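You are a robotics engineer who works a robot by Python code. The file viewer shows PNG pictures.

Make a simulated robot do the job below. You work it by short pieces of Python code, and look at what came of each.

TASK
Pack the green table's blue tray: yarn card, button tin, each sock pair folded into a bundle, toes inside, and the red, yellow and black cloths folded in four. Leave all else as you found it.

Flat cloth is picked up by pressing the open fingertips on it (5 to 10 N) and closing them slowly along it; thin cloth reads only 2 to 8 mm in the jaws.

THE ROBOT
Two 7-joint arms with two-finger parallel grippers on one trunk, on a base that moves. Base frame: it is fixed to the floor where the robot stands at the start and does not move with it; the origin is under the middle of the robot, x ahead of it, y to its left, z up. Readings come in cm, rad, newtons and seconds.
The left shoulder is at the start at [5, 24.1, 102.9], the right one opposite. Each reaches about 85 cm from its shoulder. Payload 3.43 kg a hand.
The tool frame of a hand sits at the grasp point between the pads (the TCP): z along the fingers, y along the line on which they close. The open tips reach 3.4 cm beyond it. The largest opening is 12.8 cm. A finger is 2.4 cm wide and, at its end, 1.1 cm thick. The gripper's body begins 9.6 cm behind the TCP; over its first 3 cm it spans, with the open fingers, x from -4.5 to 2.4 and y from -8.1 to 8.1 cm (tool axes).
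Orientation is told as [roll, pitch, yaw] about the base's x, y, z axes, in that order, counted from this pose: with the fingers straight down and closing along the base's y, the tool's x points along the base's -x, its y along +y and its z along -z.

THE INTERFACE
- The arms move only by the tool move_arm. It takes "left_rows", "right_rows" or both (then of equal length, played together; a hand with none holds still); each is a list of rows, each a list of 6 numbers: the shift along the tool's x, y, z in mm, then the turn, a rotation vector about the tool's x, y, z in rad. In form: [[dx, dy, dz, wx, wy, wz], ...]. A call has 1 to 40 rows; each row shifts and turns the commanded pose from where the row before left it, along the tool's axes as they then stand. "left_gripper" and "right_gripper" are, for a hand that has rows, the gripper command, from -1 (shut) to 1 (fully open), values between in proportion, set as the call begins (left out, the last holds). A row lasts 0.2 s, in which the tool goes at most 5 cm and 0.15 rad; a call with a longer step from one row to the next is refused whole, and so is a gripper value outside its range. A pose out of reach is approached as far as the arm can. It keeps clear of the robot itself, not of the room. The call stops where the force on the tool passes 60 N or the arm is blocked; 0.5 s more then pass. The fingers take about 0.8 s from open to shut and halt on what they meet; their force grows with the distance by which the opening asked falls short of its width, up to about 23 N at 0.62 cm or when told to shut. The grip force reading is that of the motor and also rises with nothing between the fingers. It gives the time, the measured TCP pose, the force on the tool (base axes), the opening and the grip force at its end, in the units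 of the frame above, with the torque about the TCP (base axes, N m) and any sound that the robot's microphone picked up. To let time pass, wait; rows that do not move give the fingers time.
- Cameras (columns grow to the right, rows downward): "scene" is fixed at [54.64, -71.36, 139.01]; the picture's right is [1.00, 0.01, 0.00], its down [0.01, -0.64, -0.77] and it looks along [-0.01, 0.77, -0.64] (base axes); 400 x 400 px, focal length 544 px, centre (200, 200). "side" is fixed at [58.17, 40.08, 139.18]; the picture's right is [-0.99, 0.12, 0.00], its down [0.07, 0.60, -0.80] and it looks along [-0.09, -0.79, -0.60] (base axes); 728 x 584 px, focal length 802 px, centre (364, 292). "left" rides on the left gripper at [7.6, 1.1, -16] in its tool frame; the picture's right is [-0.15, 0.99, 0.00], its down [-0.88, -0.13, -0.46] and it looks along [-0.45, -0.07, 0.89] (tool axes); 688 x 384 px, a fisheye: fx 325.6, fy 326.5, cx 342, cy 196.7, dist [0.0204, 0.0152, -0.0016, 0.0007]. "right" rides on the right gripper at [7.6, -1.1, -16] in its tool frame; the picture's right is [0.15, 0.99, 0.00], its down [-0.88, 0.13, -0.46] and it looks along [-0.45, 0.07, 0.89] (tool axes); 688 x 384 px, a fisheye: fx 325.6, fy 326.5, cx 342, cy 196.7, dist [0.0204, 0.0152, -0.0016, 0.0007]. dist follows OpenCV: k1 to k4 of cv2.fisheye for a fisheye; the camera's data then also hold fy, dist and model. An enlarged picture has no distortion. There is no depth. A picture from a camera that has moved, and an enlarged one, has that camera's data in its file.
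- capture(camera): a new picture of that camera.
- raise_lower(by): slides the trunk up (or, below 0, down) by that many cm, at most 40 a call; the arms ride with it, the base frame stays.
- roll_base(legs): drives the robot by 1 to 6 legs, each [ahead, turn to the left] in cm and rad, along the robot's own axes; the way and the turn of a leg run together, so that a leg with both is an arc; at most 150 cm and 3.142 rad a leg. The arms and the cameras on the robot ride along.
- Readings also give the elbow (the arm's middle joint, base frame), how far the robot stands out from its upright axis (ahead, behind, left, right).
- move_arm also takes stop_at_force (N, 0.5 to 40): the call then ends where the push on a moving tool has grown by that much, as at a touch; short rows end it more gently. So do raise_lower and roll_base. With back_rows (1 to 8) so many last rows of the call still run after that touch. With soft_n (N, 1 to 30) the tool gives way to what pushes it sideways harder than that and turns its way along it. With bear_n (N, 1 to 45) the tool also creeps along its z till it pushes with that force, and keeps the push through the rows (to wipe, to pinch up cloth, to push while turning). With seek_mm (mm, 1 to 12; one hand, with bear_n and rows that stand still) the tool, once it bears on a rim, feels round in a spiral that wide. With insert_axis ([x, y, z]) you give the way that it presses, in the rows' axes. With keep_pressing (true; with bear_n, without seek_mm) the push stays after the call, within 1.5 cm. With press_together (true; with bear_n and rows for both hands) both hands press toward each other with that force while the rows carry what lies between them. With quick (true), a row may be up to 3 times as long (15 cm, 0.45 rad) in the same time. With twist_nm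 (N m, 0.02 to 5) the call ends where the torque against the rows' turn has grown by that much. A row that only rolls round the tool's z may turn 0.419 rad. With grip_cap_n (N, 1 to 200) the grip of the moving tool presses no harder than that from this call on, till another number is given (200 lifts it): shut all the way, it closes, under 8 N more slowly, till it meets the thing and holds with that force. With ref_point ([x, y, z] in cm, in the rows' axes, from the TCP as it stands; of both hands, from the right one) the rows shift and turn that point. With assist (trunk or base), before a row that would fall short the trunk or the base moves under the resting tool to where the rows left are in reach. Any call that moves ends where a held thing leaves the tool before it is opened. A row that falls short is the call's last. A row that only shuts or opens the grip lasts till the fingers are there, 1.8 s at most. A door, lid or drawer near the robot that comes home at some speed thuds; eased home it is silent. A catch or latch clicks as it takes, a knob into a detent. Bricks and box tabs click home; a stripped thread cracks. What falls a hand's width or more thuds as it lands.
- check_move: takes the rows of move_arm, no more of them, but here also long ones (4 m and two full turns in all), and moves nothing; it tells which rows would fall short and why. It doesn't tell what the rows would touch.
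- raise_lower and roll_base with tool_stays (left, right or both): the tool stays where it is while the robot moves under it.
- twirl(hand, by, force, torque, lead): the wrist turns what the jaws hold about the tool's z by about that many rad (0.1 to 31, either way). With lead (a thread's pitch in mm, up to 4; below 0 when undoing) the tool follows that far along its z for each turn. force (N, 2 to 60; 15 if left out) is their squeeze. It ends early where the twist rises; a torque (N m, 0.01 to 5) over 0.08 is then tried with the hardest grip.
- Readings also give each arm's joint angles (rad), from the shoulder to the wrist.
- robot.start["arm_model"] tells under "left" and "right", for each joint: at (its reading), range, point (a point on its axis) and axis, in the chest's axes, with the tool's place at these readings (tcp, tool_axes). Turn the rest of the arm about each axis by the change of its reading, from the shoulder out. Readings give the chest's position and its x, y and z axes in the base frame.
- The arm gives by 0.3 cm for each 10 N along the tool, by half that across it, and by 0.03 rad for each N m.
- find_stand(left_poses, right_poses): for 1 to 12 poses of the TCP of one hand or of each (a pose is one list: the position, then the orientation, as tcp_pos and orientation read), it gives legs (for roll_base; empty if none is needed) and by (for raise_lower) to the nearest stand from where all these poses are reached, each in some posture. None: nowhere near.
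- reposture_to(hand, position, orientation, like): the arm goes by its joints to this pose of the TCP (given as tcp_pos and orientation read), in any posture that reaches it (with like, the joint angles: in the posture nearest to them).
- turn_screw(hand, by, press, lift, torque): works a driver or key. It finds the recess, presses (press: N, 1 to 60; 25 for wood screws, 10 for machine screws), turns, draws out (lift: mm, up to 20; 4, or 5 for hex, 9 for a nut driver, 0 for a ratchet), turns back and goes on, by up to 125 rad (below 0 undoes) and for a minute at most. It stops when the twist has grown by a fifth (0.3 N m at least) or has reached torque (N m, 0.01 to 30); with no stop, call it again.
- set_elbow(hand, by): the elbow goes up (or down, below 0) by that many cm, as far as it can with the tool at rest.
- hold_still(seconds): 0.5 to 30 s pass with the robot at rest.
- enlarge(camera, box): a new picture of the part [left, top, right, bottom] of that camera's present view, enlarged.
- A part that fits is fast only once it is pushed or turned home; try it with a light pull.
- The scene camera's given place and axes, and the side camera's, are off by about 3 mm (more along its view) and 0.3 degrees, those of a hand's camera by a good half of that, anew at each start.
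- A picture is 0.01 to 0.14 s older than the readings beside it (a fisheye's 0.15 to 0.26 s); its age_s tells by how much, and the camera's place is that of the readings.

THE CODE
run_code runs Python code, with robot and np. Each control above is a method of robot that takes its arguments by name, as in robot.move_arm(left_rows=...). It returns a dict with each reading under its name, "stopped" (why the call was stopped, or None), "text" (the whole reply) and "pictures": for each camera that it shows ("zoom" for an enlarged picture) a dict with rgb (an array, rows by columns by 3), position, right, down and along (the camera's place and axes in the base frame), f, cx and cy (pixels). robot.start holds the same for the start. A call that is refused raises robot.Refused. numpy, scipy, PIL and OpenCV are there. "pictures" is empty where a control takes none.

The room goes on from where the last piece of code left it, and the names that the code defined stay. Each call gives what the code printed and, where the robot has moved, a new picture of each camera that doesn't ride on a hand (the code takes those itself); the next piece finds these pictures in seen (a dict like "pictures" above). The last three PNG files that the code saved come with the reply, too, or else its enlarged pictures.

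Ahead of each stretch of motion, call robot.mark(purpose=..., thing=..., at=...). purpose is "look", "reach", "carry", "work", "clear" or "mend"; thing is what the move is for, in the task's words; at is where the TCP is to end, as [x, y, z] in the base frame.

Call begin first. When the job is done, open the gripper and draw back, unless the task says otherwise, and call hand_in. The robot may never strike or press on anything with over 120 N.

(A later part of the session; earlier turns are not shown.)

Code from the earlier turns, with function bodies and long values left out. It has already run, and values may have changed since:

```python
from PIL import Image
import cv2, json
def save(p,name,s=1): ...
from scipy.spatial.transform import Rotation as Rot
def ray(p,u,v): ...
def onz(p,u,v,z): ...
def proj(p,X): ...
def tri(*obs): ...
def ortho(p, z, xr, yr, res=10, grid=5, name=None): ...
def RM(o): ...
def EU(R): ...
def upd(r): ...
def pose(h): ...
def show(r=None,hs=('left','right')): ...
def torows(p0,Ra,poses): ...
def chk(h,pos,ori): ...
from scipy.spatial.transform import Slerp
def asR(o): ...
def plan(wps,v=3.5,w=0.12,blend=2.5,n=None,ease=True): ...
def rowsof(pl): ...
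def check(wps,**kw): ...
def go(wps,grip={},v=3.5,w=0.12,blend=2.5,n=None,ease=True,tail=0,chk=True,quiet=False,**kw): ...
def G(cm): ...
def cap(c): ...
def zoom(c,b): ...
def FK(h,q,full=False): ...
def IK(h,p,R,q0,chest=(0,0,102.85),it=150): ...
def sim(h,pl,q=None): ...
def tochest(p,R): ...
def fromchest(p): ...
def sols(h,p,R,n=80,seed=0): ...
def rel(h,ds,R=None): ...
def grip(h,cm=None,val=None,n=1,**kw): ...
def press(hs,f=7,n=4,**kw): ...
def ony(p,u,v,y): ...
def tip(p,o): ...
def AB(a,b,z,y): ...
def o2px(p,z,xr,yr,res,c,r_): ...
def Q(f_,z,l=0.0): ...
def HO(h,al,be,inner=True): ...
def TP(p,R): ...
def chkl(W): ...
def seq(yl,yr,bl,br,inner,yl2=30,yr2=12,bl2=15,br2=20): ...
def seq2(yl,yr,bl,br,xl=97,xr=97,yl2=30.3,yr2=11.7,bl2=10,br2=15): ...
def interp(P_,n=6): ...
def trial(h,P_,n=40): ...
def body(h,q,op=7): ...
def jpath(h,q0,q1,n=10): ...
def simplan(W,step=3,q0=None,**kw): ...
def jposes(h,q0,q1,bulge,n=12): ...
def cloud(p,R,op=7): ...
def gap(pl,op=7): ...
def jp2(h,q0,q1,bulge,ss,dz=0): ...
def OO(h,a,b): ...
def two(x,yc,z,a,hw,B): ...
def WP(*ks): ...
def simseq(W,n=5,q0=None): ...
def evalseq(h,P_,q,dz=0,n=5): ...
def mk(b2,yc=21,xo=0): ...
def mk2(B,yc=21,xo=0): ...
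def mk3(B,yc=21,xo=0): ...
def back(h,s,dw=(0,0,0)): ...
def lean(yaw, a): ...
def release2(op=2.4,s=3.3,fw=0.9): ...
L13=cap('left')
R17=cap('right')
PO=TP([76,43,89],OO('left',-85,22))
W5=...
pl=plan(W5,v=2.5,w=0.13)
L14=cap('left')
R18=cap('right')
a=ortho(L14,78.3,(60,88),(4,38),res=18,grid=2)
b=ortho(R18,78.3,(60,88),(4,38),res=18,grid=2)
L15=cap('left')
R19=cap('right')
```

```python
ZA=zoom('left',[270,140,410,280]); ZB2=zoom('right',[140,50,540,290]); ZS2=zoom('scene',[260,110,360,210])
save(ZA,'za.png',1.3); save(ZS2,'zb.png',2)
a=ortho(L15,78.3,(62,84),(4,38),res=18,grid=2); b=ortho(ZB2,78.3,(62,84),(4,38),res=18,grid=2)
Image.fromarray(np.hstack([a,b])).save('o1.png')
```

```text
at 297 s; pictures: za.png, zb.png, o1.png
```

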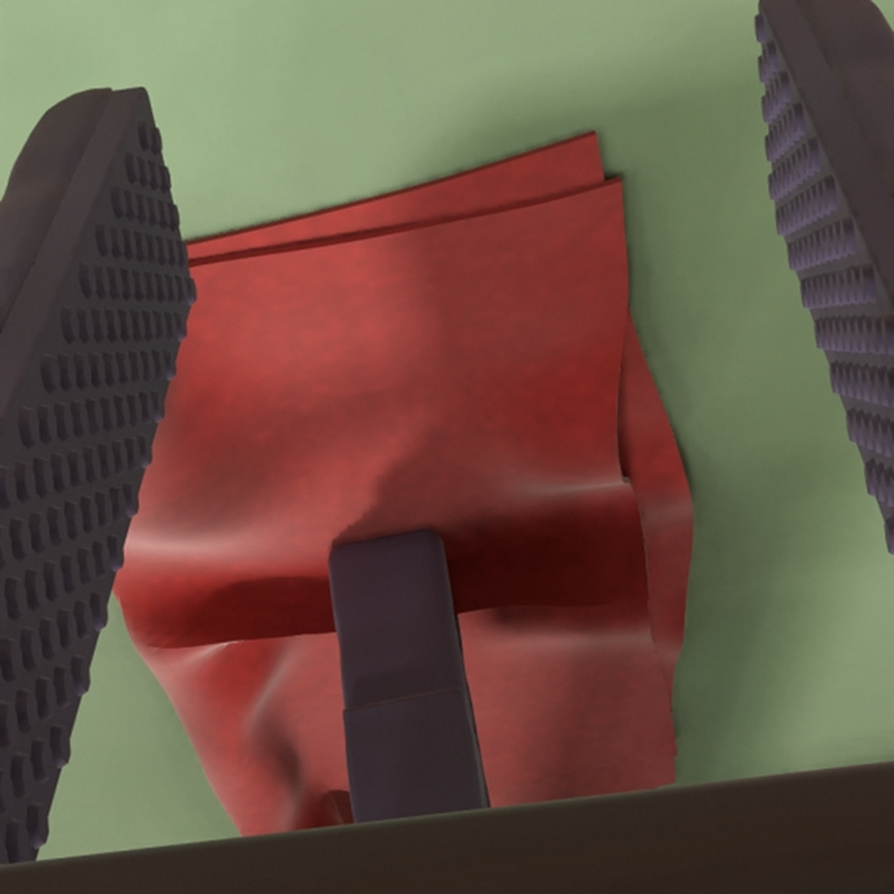

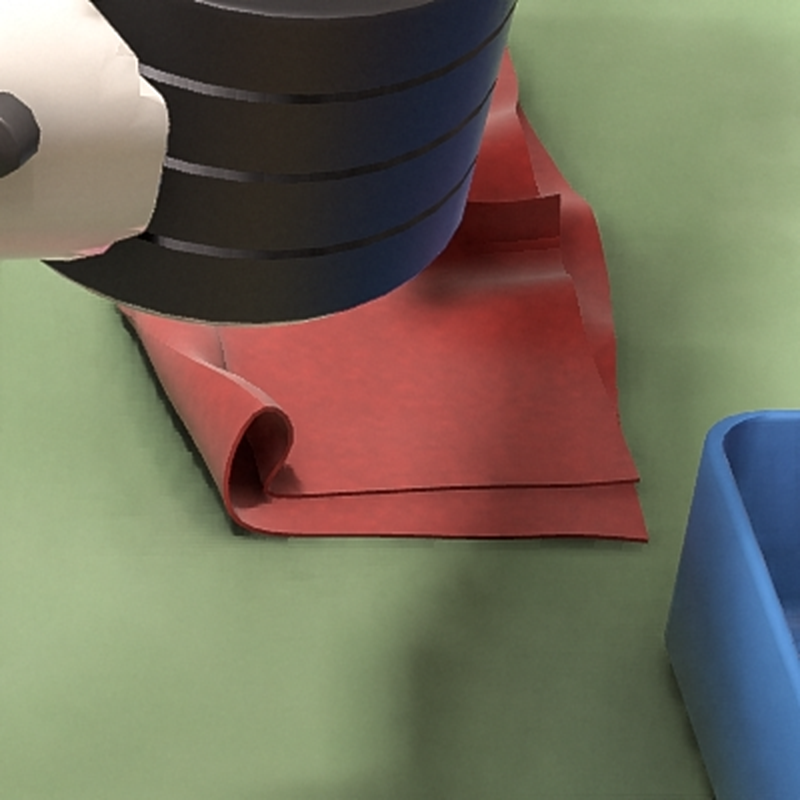

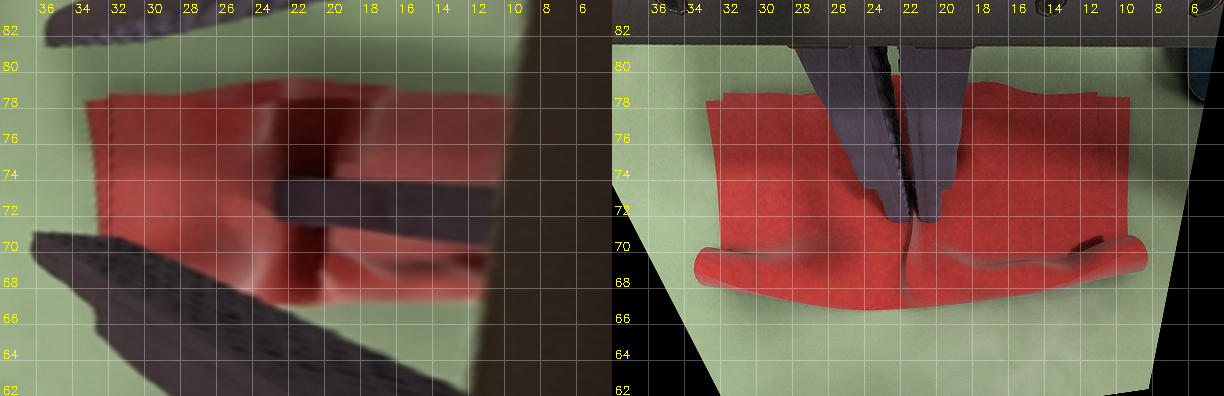

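```python
robot.mark(purpose='carry',thing='red cloth',at=[72.9,21.1,85.6])
go({'right':[([72.9,21.1,86.0],[0,0,0])]},grip={'right':-1},v=1.3,grip_cap_n=18)
ZA=zoom('left',[270,140,410,280]); R20=cap('right'); ZS2=zoom('scene',[260,110,360,210])
save(ZA,'za.png',1.3); save(ZS2,'zb.png',2); save(R20,'r.png',1.6)
```

```text
t 298.4 stopped None base [29.7, 9.64, 0.011] chest [29.74, 9.26, 102.27] out [52.0, 28.0, 58.0, 30.0]
  right [72.89, 21.03, 85.5] [-0.002, 0.007, -0.002] F [1.0, -4.7, -3.6] open 0.24 gf 17.4 q [1.606, -0.171, -1.382, 1.187, 1.541, -1.758, 1.367] elb [65.0, -7.4, 103.7]
at 298 s; pictures: scene, side, za.png, zb.png, r.png
```

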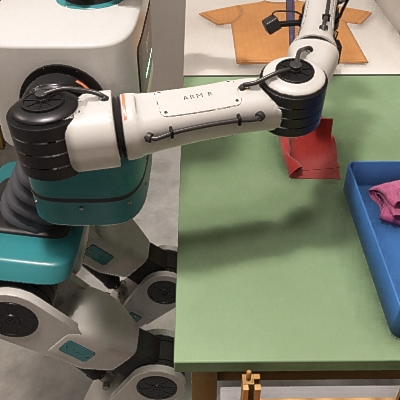

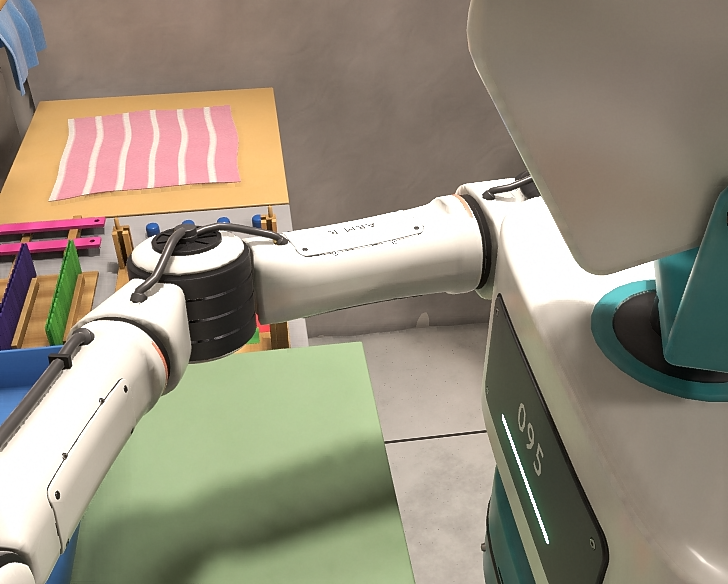

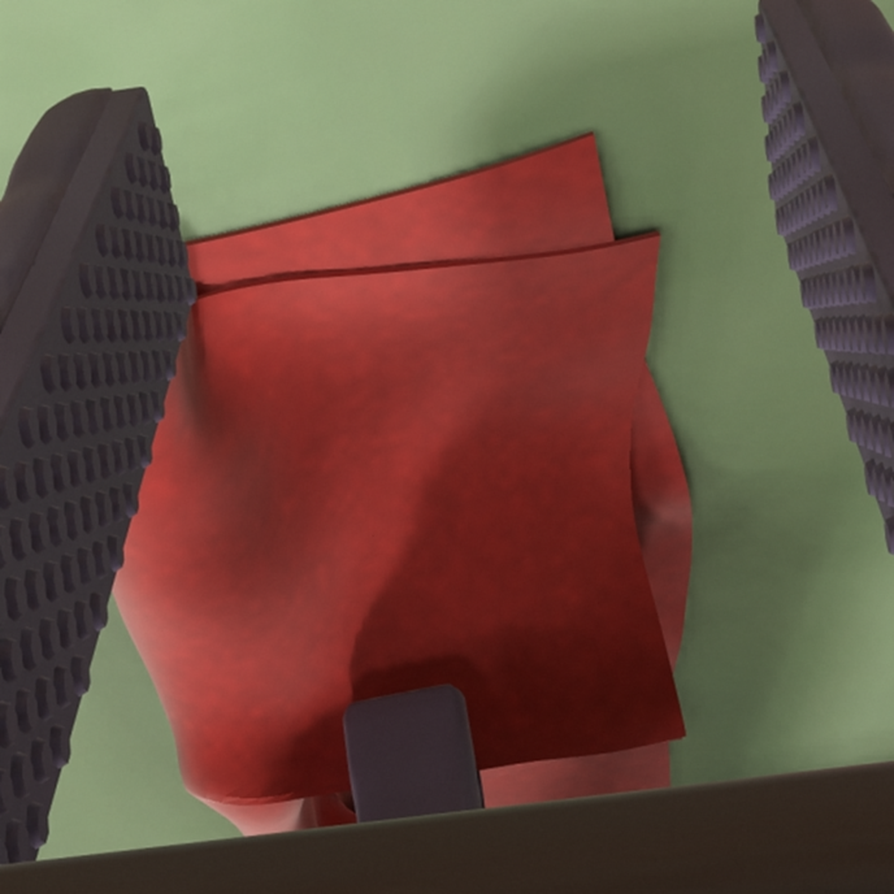

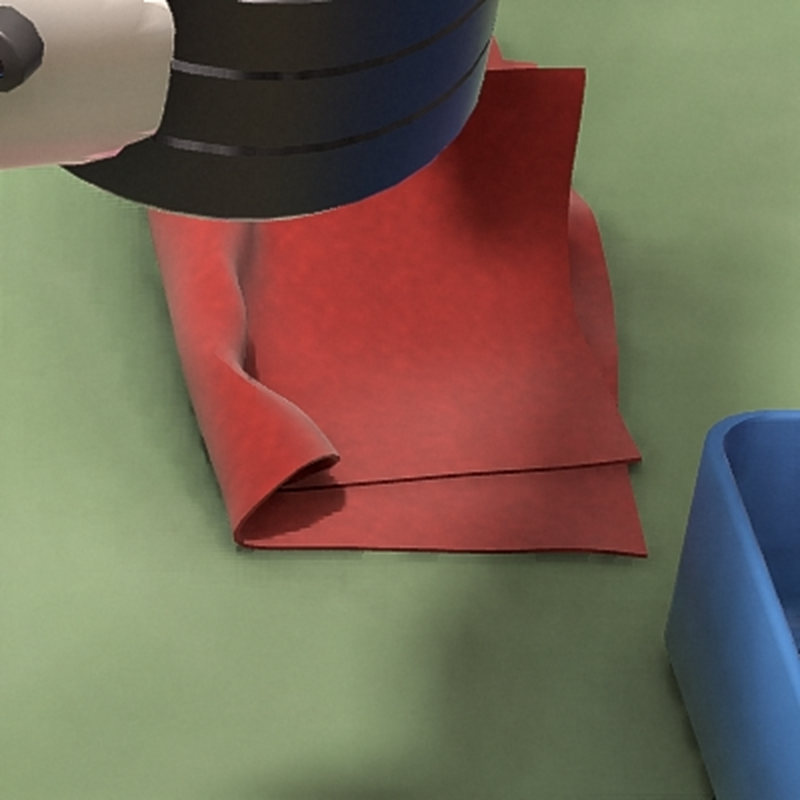

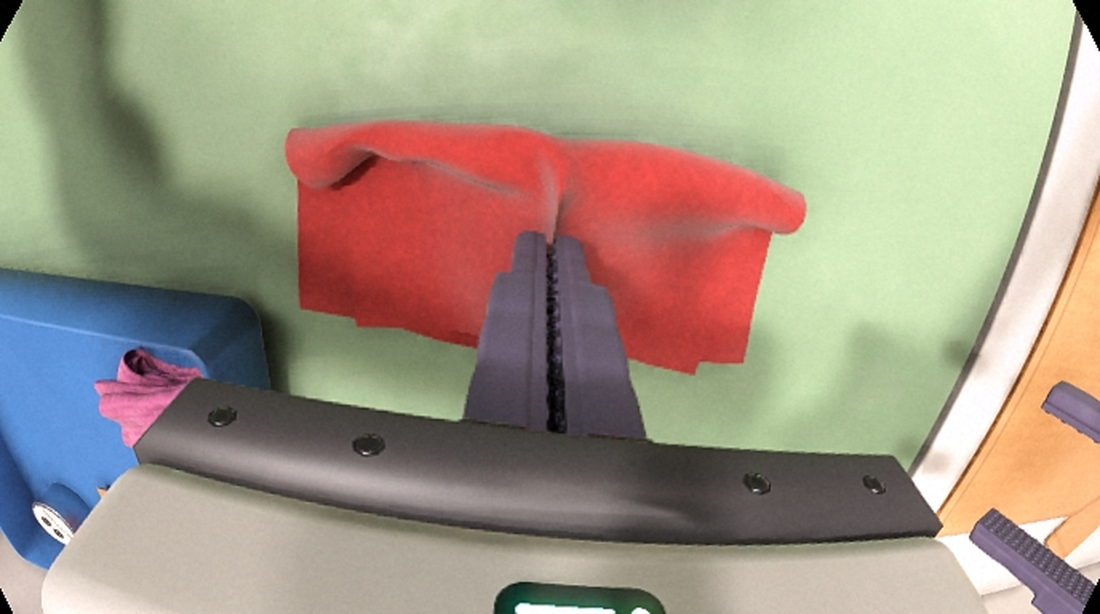

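```python
robot.mark(purpose='mend',thing='red cloth',at=[72.9,21.1,81.6])
go({'right':[([72.9,21.1,81.9],[0,0,0])]},v=1.0)
press('right',6,4,keep_pressing=True)
ZS3=zoom('scene',[260,110,360,210])
press('right',6,2,right_gripper=G(5.0),grip_cap_n=200)
ZA=zoom('left',[270,140,410,280]); R20=cap('right'); ZS2=zoom('scene',[260,110,360,210])
save(ZA,'za.png',1.3); Image.fromarray(np.hstack([ZS3['rgb'],ZS2['rgb']]).astype(np.uint8)).resize((1200,600)).save('zb.png'); save(R20,'r.png',1.6)
```

```text
t 299.8 stopped None base [29.7, 9.64, 0.011] chest [29.74, 9.26, 102.27] out [52.0, 28.0, 58.0, 30.0]
  right [72.92, 21.04, 81.89] [-0.002, 0.0, -0.002] F [1.9, -5.9, -3.9] open 0.24 gf 18.4 q [1.543, -0.161, -1.424, 1.215, 1.491, -1.705, 1.377] elb [65.1, -7.7, 101.7]
t 300.8 stopped None base [29.7, 9.64, 0.011] chest [29.68, 9.24, 102.28] out [52.0, 28.0, 58.0, 30.0]
  right [72.91, 21.04, 81.58] [0.0, -0.003, -0.002] F [0.4, -4.3, 7.3] open 0.24 gf 18.2 q [1.534, -0.159, -1.426, 1.216, 1.484, -1.7, 1.377] elb [65.1, -7.8, 101.5]
t 302.2 stopped None base [29.7, 9.64, 0.011] chest [29.69, 9.23, 102.27] out [52.0, 28.0, 58.0, 30.0]
  right [72.91, 21.02, 81.6] [-0.004, -0.007, 0.005] F [-1.4, -4.8, 6.6] open 4.86 gf 0.0 q [1.536, -0.161, -1.428, 1.22, 1.48, -1.702, 1.372] elb [65.1, -7.7, 101.5]
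at 302 s; pictures: scene, side, za.png, zb.png, r.png
```

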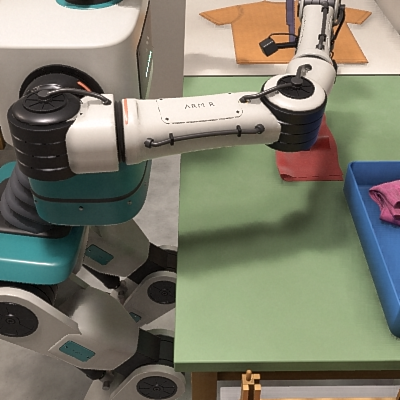

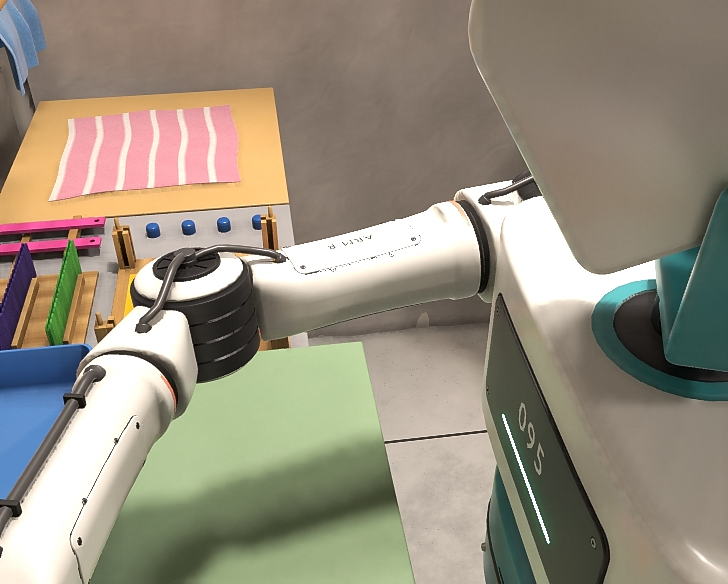

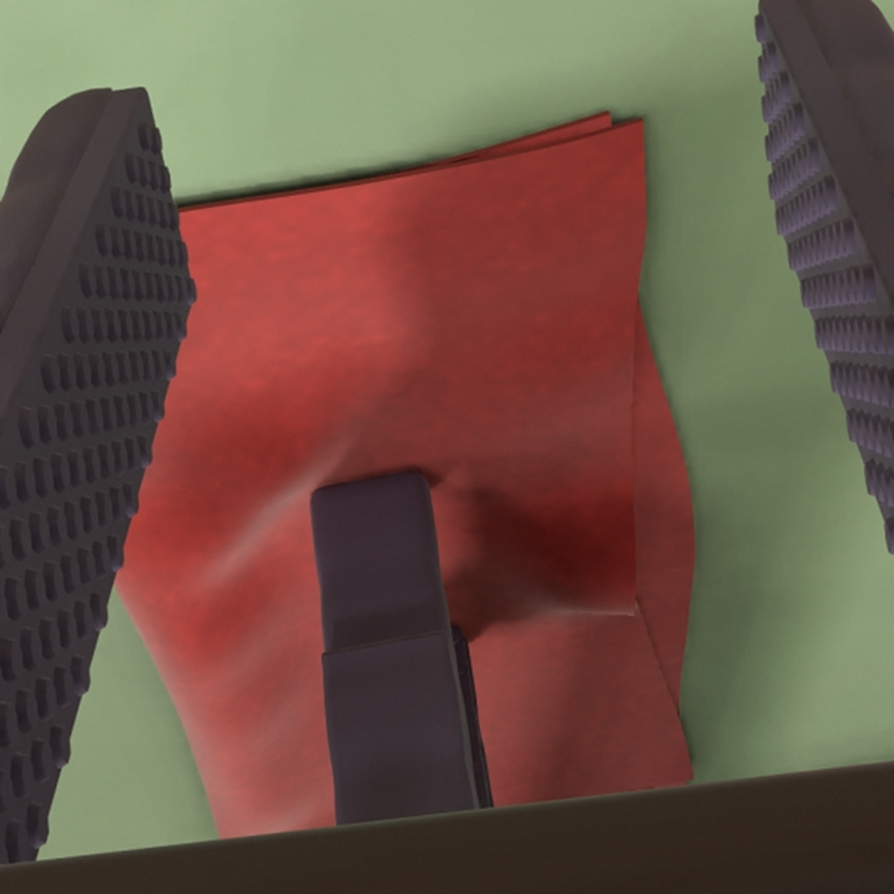

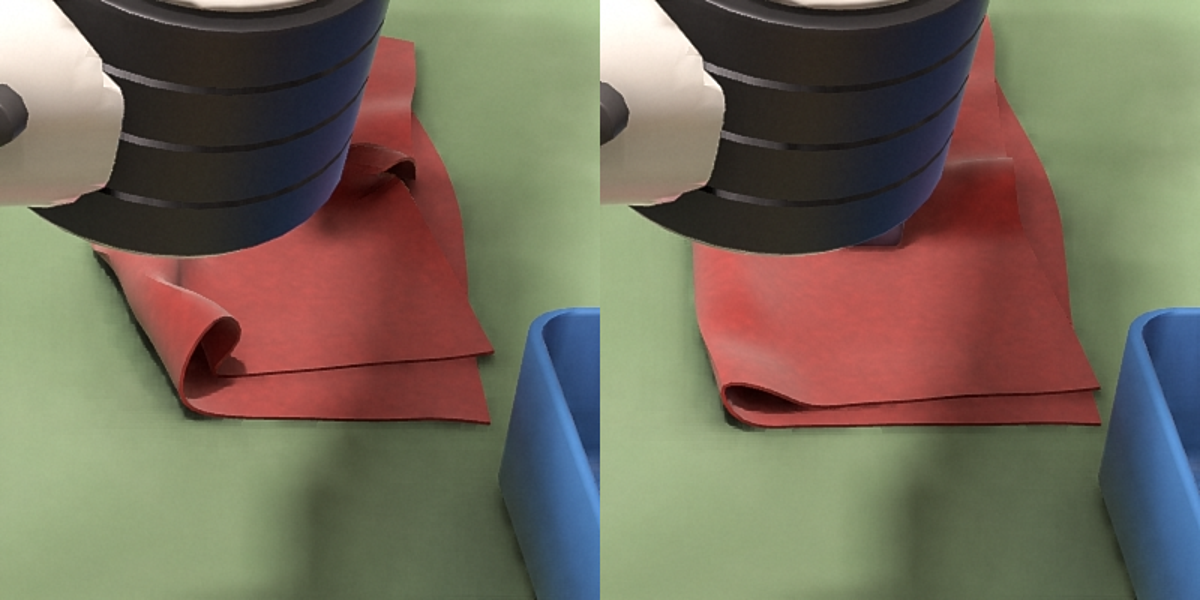

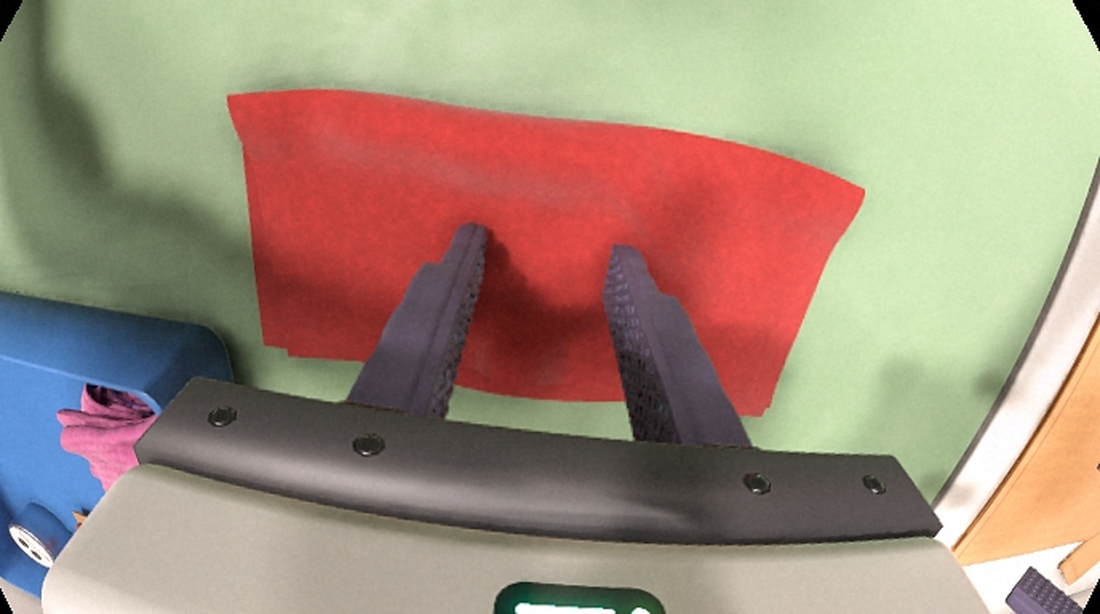

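```python
press('right',5,2,right_gripper=G(6.2))
robot.mark(purpose='reach',thing='red cloth',at=[67.5,21.1,84.0])
go({'right':[([72.6,21.1,84.2],[0,0,0]),([67.6,21.1,84.6],[0,0,0])]},v=1.8,blend=1.0)
ZA=zoom('left',[270,140,410,280]); R20=cap('right'); ZS2=zoom('scene',[260,110,360,210]); L15=cap('left')
save(ZA,'za.png',1.3); save(ZS2,'zb.png',2)
a=ortho(L15,78.3,(62,84),(4,38),res=18,grid=2); b=ortho(R20,78.3,(62,84),(4,38),res=18,grid=2)
Image.fromarray(np.hstack([a,b])).save('o1.png')
```

```text
t 303.2 stopped None base [29.7, 9.64, 0.011] chest [29.69, 9.23, 102.27] out [52.0, 28.0, 58.0, 30.0]
  right [72.95, 20.98, 81.59] [-0.002, 0.0, 0.005] F [-0.4, -4.6, 5.6] open 6.02 gf 0.1 q [1.534, -0.161, -1.424, 1.213, 1.484, -1.703, 1.365] elb [65.1, -7.7, 101.5]
t 305.0 stopped None base [29.7, 9.64, 0.011] chest [29.74, 9.26, 102.27] out [52.0, 28.0, 58.0, 30.0]
  right [67.55, 21.16, 84.17] [-0.002, -0.004, -0.003] F [0.9, -3.5, -3.9] open 6.15 gf 0.1 q [1.553, -0.143, -1.375, 1.421, 1.52, -1.766, 1.566] elb [65.3, -8.3, 102.1]
at 305 s; pictures: scene, side, za.png, zb.png, o1.png
```

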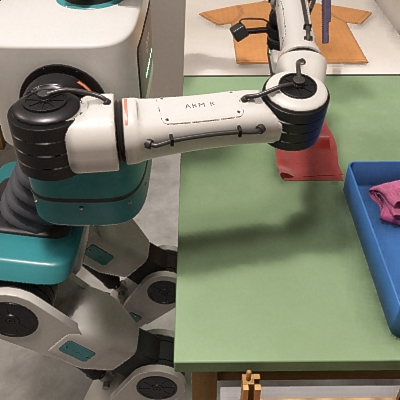

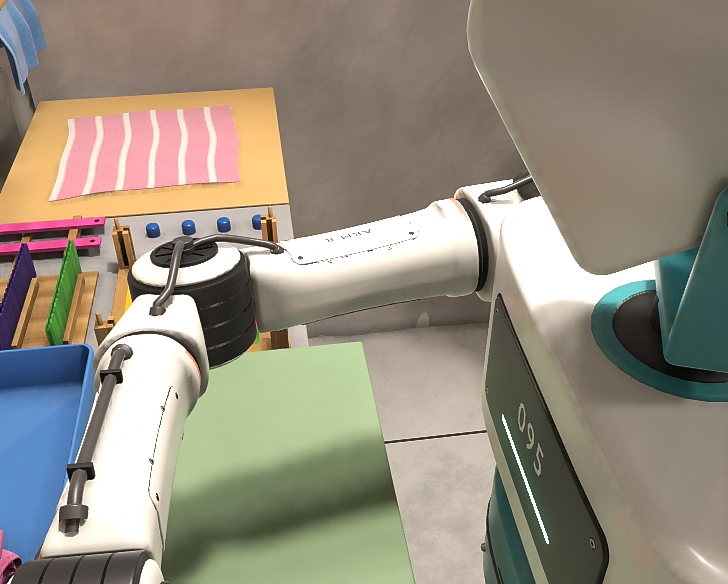

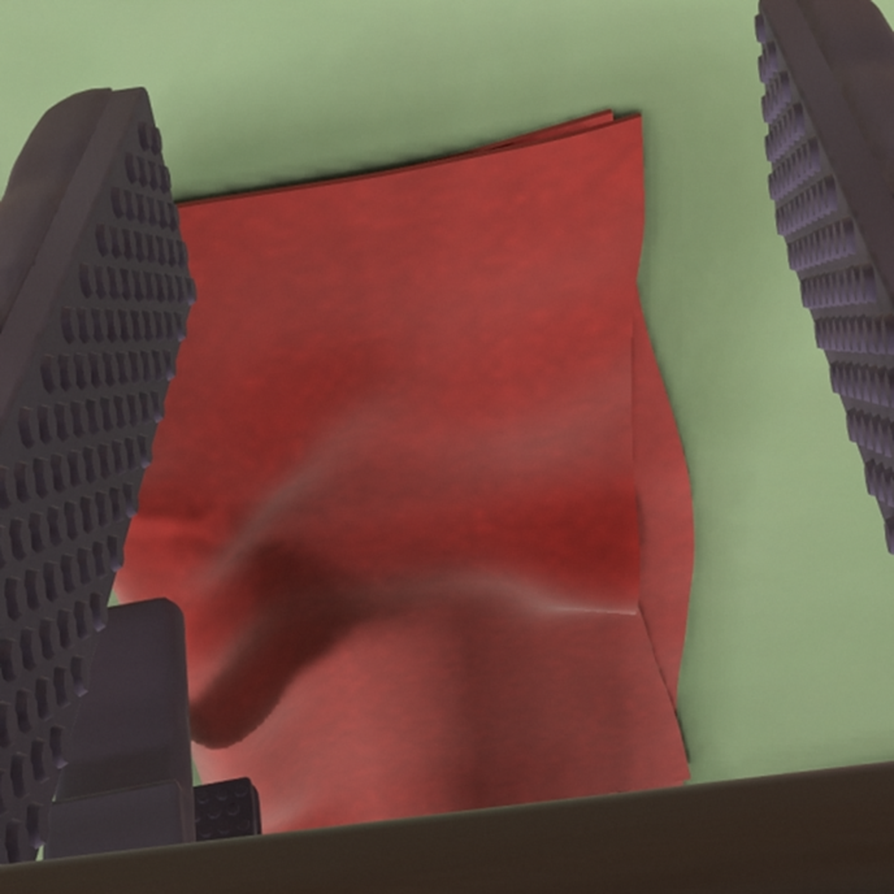

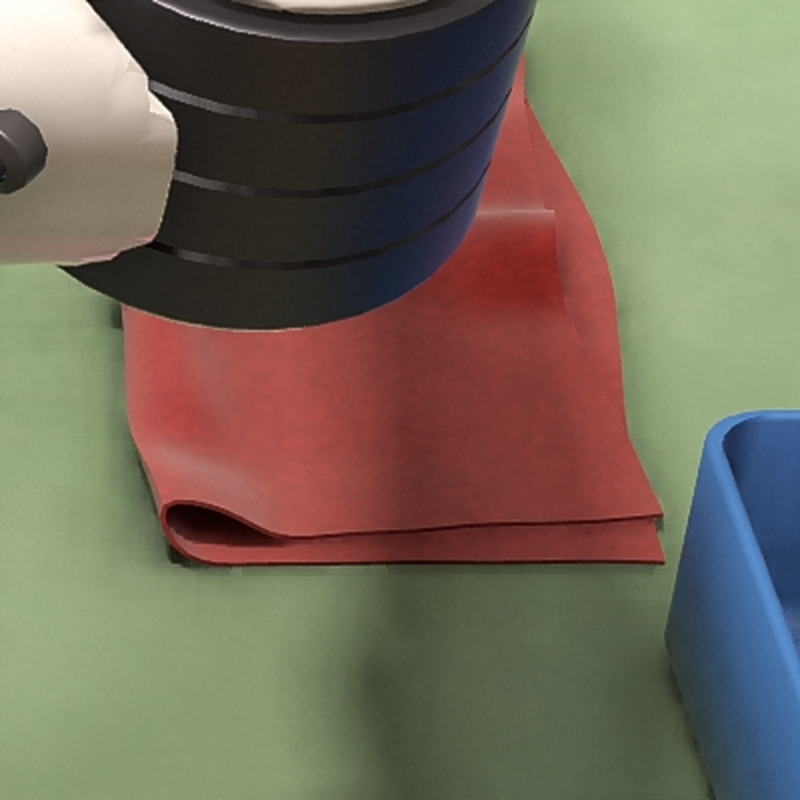

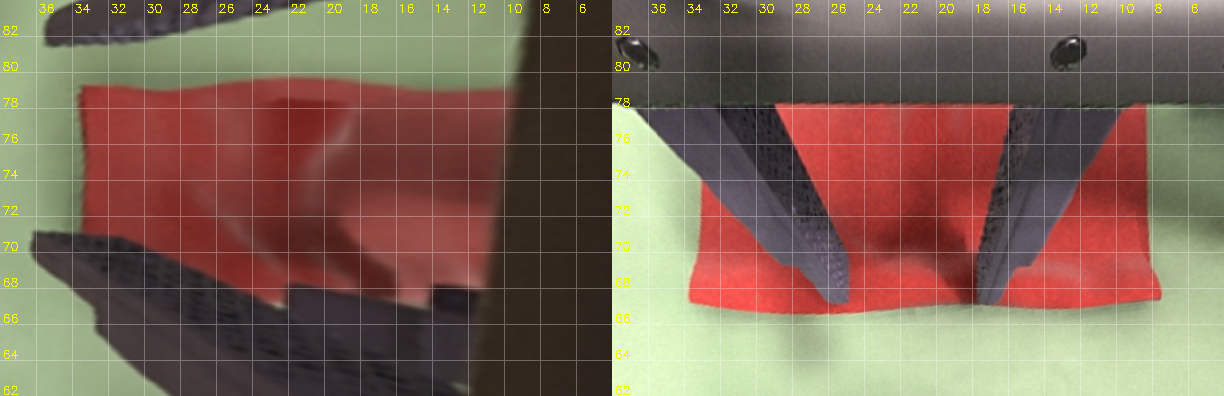

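```python
robot.mark(purpose='work',thing='red cloth',at=[67.4,21.0,81.6])
go({'right':[([67.4,21.0,81.9],[0,0,0])]},grip={'right':G(5.4)},v=1.0,tail=1)
press('right',3,4,keep_pressing=True)
R21=cap('right')
press('right',3,2,right_gripper=G(0.8),grip_cap_n=7)
ZA=zoom('left',[270,140,410,280]); R20=cap('right'); ZS2=zoom('scene',[260,110,360,210]); L15=cap('left')
save(ZA,'za.png',1.3); save(ZS2,'zb.png',2)
Image.fromarray(np.vstack([R21['rgb'][:280],R20['rgb'][:280]]).astype(np.uint8)).resize((1100,896)).save('r.png')
```

```text
t 306.2 stopped None base [29.7, 9.64, 0.011] chest [29.74, 9.26, 102.27] out [52.0, 28.0, 58.0, 30.0]
  right [67.43, 21.03, 81.93] [-0.002, -0.002, -0.003] F [-0.1, -4.3, -2.4] open 5.44 gf 0.0 q [1.513, -0.133, -1.407, 1.44, 1.487, -1.737, 1.571] elb [65.3, -8.6, 100.8]
t 307.6 stopped None base [29.7, 9.64, 0.011] chest [29.72, 9.25, 102.27] out [52.0, 28.0, 58.0, 30.0]
  right [67.43, 21.03, 81.58] [0.0, -0.004, 0.003] F [1.0, -4.2, 5.2] open 5.44 gf 0.0 q [1.504, -0.131, -1.41, 1.443, 1.48, -1.73, 1.564] elb [65.3, -8.6, 100.6]
t 312.1 stopped None base [29.7, 9.64, 0.011] chest [29.72, 9.25, 102.26] out [52.0, 28.0, 58.0, 30.0]
  right [67.43, 20.99, 81.6] [0.0, 0.0, 0.0] F [0.1, -2.8, 1.6] open 0.92 gf 7.6 q [1.503, -0.131, -1.407, 1.442, 1.48, -1.733, 1.566] elb [65.3, -8.6, 100.5]
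at 312 s; pictures: scene, side, za.png, zb.png, r.png
```

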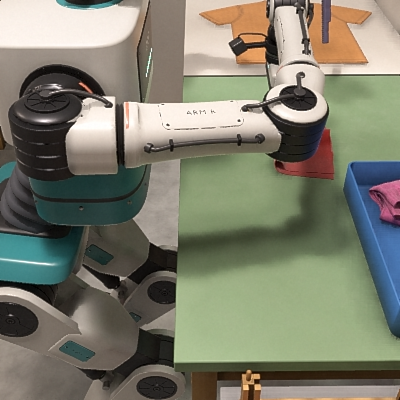

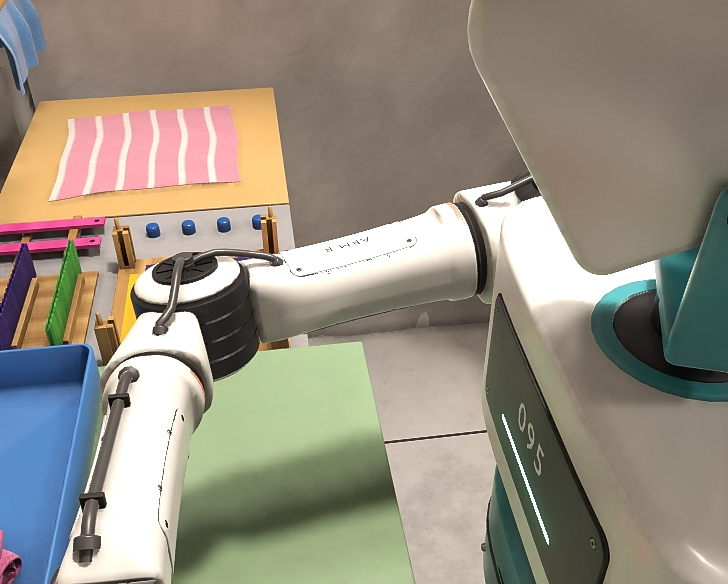

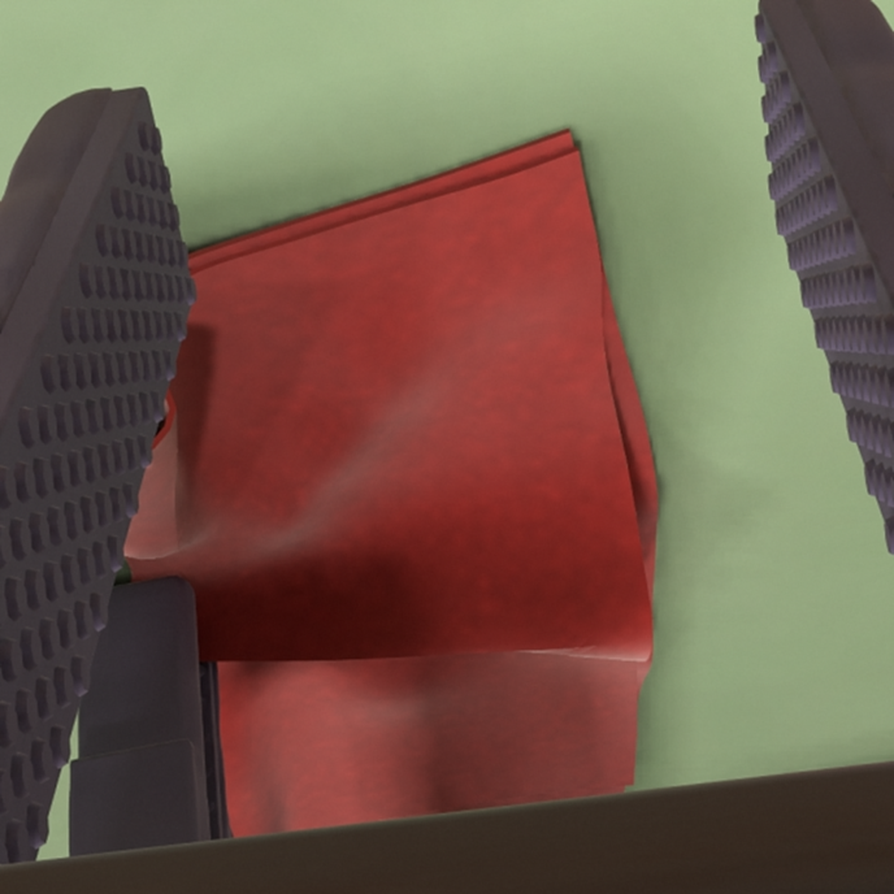

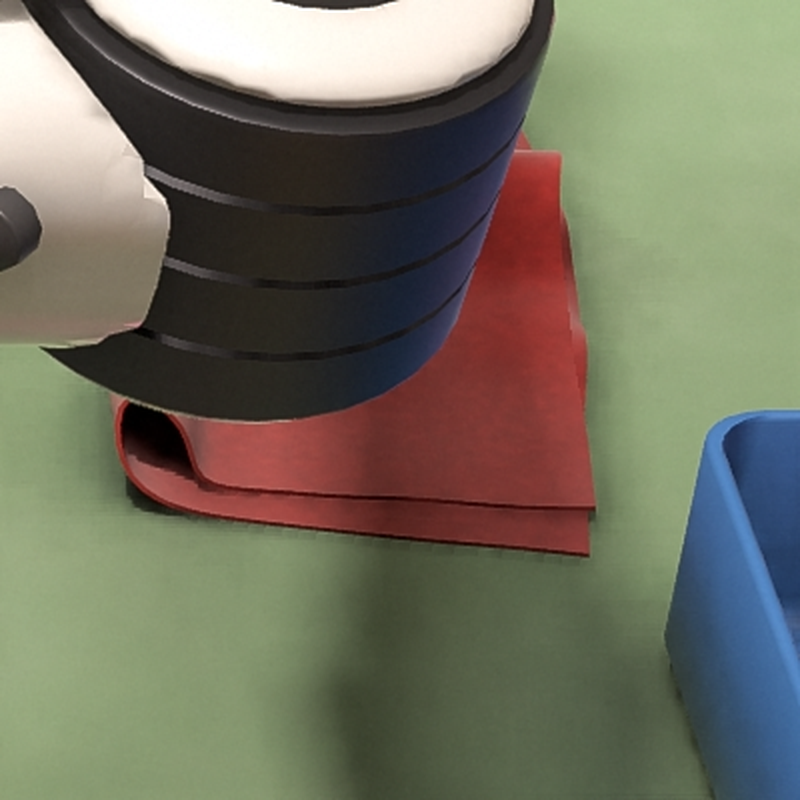

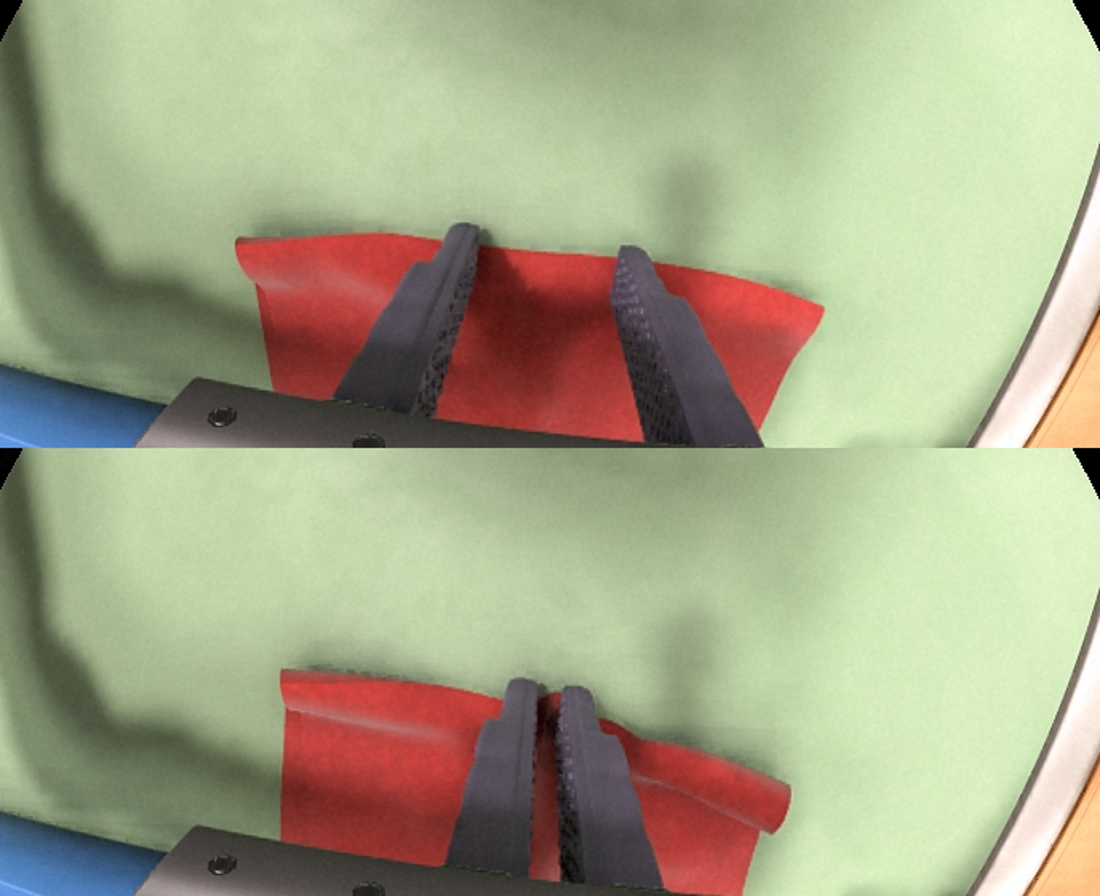

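```python
ZA2=zoom('left',[340,200,400,270]); ZS3=zoom('scene',[300,115,350,185])
Image.fromarray(np.asarray(ZA2['rgb']).astype(np.uint8)).save('za.png'); save(ZS3,'zb.png',2)
a=ortho(ZA,78.2,(62,84),(4,38),res=18,grid=2); b=ortho(ZS2,78.2,(62,84),(4,38),res=18,grid=2); c=ortho(R20,78.2,(62,84),(4,38),res=18,grid=2)
Image.fromarray(np.vstack([np.hstack([a,b]),np.hstack([c,c*0])])).save('o1.png')
```

```text
at 312 s; pictures: za.png, zb.png, o1.png
```

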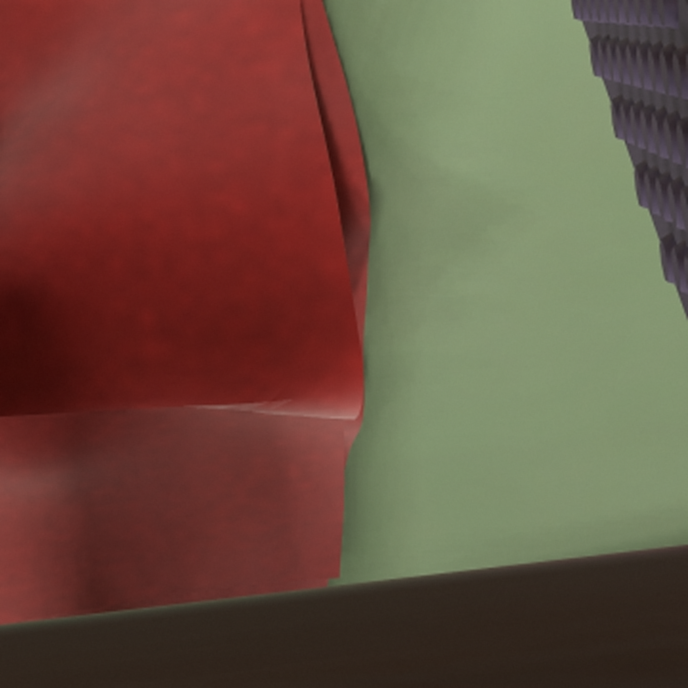

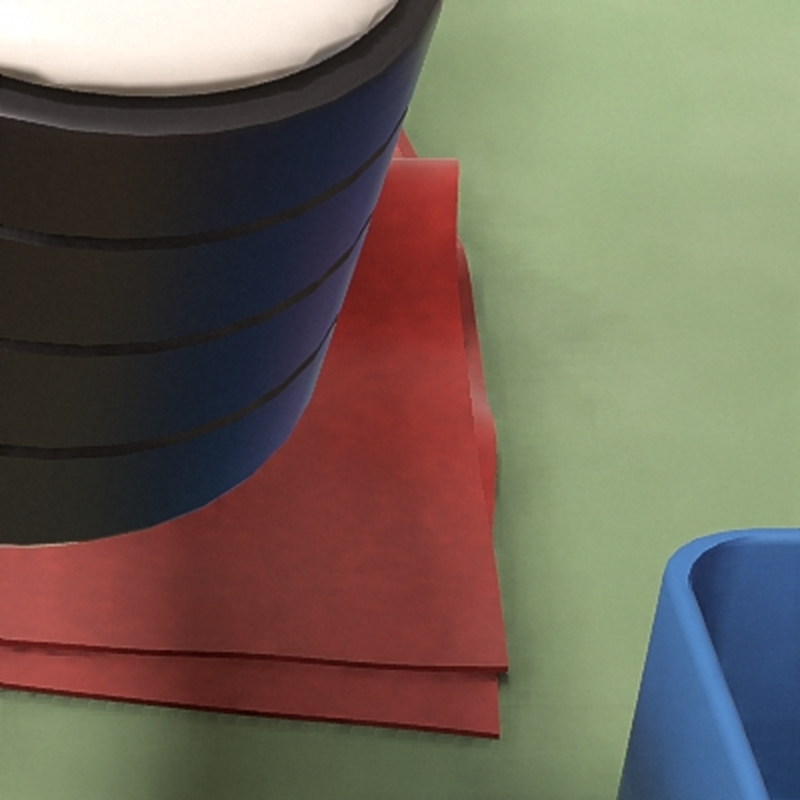

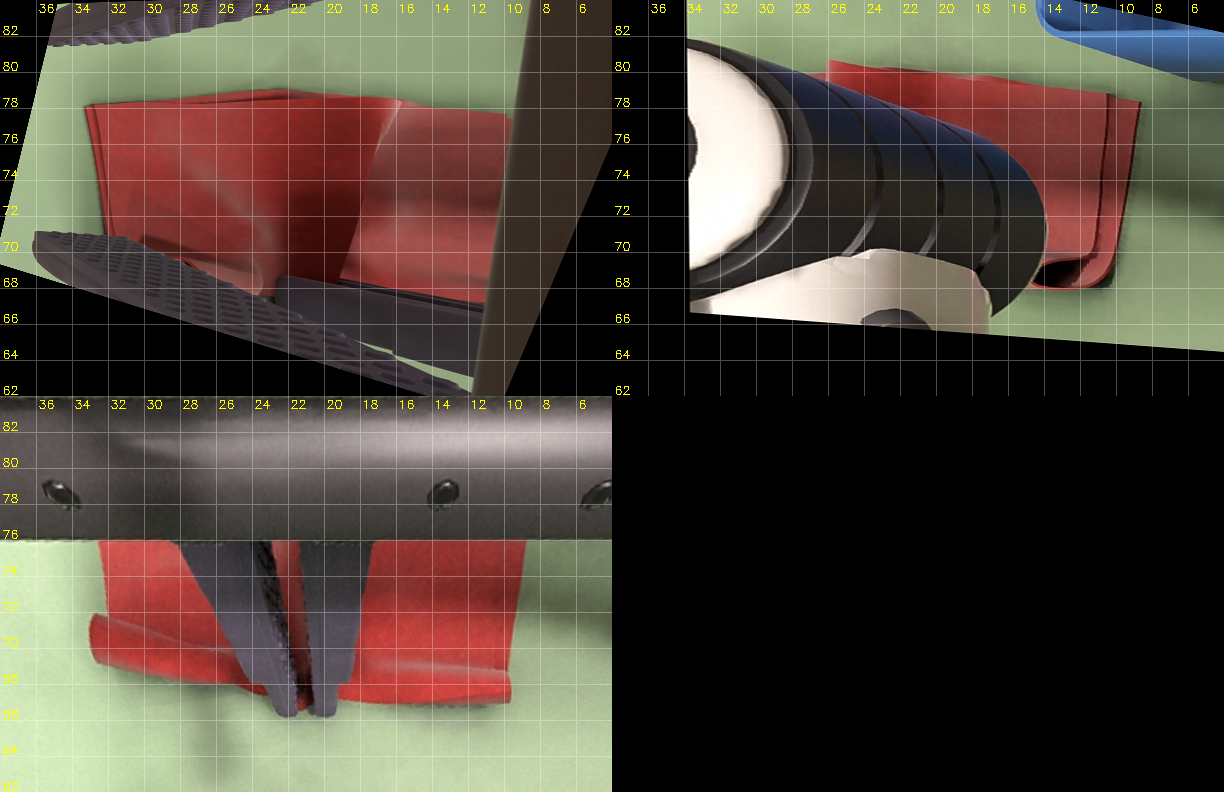

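```python
press('right',3,1,right_gripper=-1,grip_cap_n=15)
robot.mark(purpose='work',thing='red cloth',at=[64.9,21.0,82.2])
go({'right':[([67.0,21.0,82.4],[0,0,0]),([64.9,21.0,82.5],[0,0,0])]},v=0.9,blend=0.5)
def look3(xr=(60,82),box=[255,110,355,210]):
    global ZA,ZS2,R20
    ZA=zoom('left',[260,140,400,280]); R20=cap('right'); ZS2=zoom('scene',box)
    save(ZA,'za.png',1.2); save(ZS2,'zb.png',2)
    a=ortho(ZA,78.2,xr,(4,38),res=18,grid=2); b=ortho(ZS2,78.2,xr,(4,38),res=18,grid=2); c=ortho(R20,78.2,xr,(4,38),res=18,grid=2)
    Image.fromarray(np.vstack([np.hstack([a,b]),np.hstack([c,cv2.resize(np.asarray(R20['rgb']).astype(np.uint8),c.shape[1::-1])])])).save('o1.png')
look3()
```

```text
t 313.2 stopped None base [29.7, 9.64, 0.011] chest [29.72, 9.25, 102.27] out [52.0, 28.0, 58.0, 30.0]
  right [67.49, 21.02, 81.6] [0.002, -0.002, 0.0] F [3.8, -2.8, 3.8] open 0.2 gf 12.8 q [1.503, -0.129, -1.407, 1.442, 1.478, -1.731, 1.564] elb [65.3, -8.7, 100.5]
t 315.1 stopped None base [29.7, 9.64, 0.011] chest [29.74, 9.26, 102.27] out [52.0, 28.0, 58.0, 30.0]
  right [64.83, 20.98, 82.26] [0.002, 0.005, 0.0] F [1.1, -5.5, -3.4] open 0.2 gf 13.8 q [1.501, -0.129, -1.391, 1.527, 1.497, -1.754, 1.651] elb [65.3, -8.6, 100.5]
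at 315 s; pictures: scene, side, za.png, zb.png, o1.png
```

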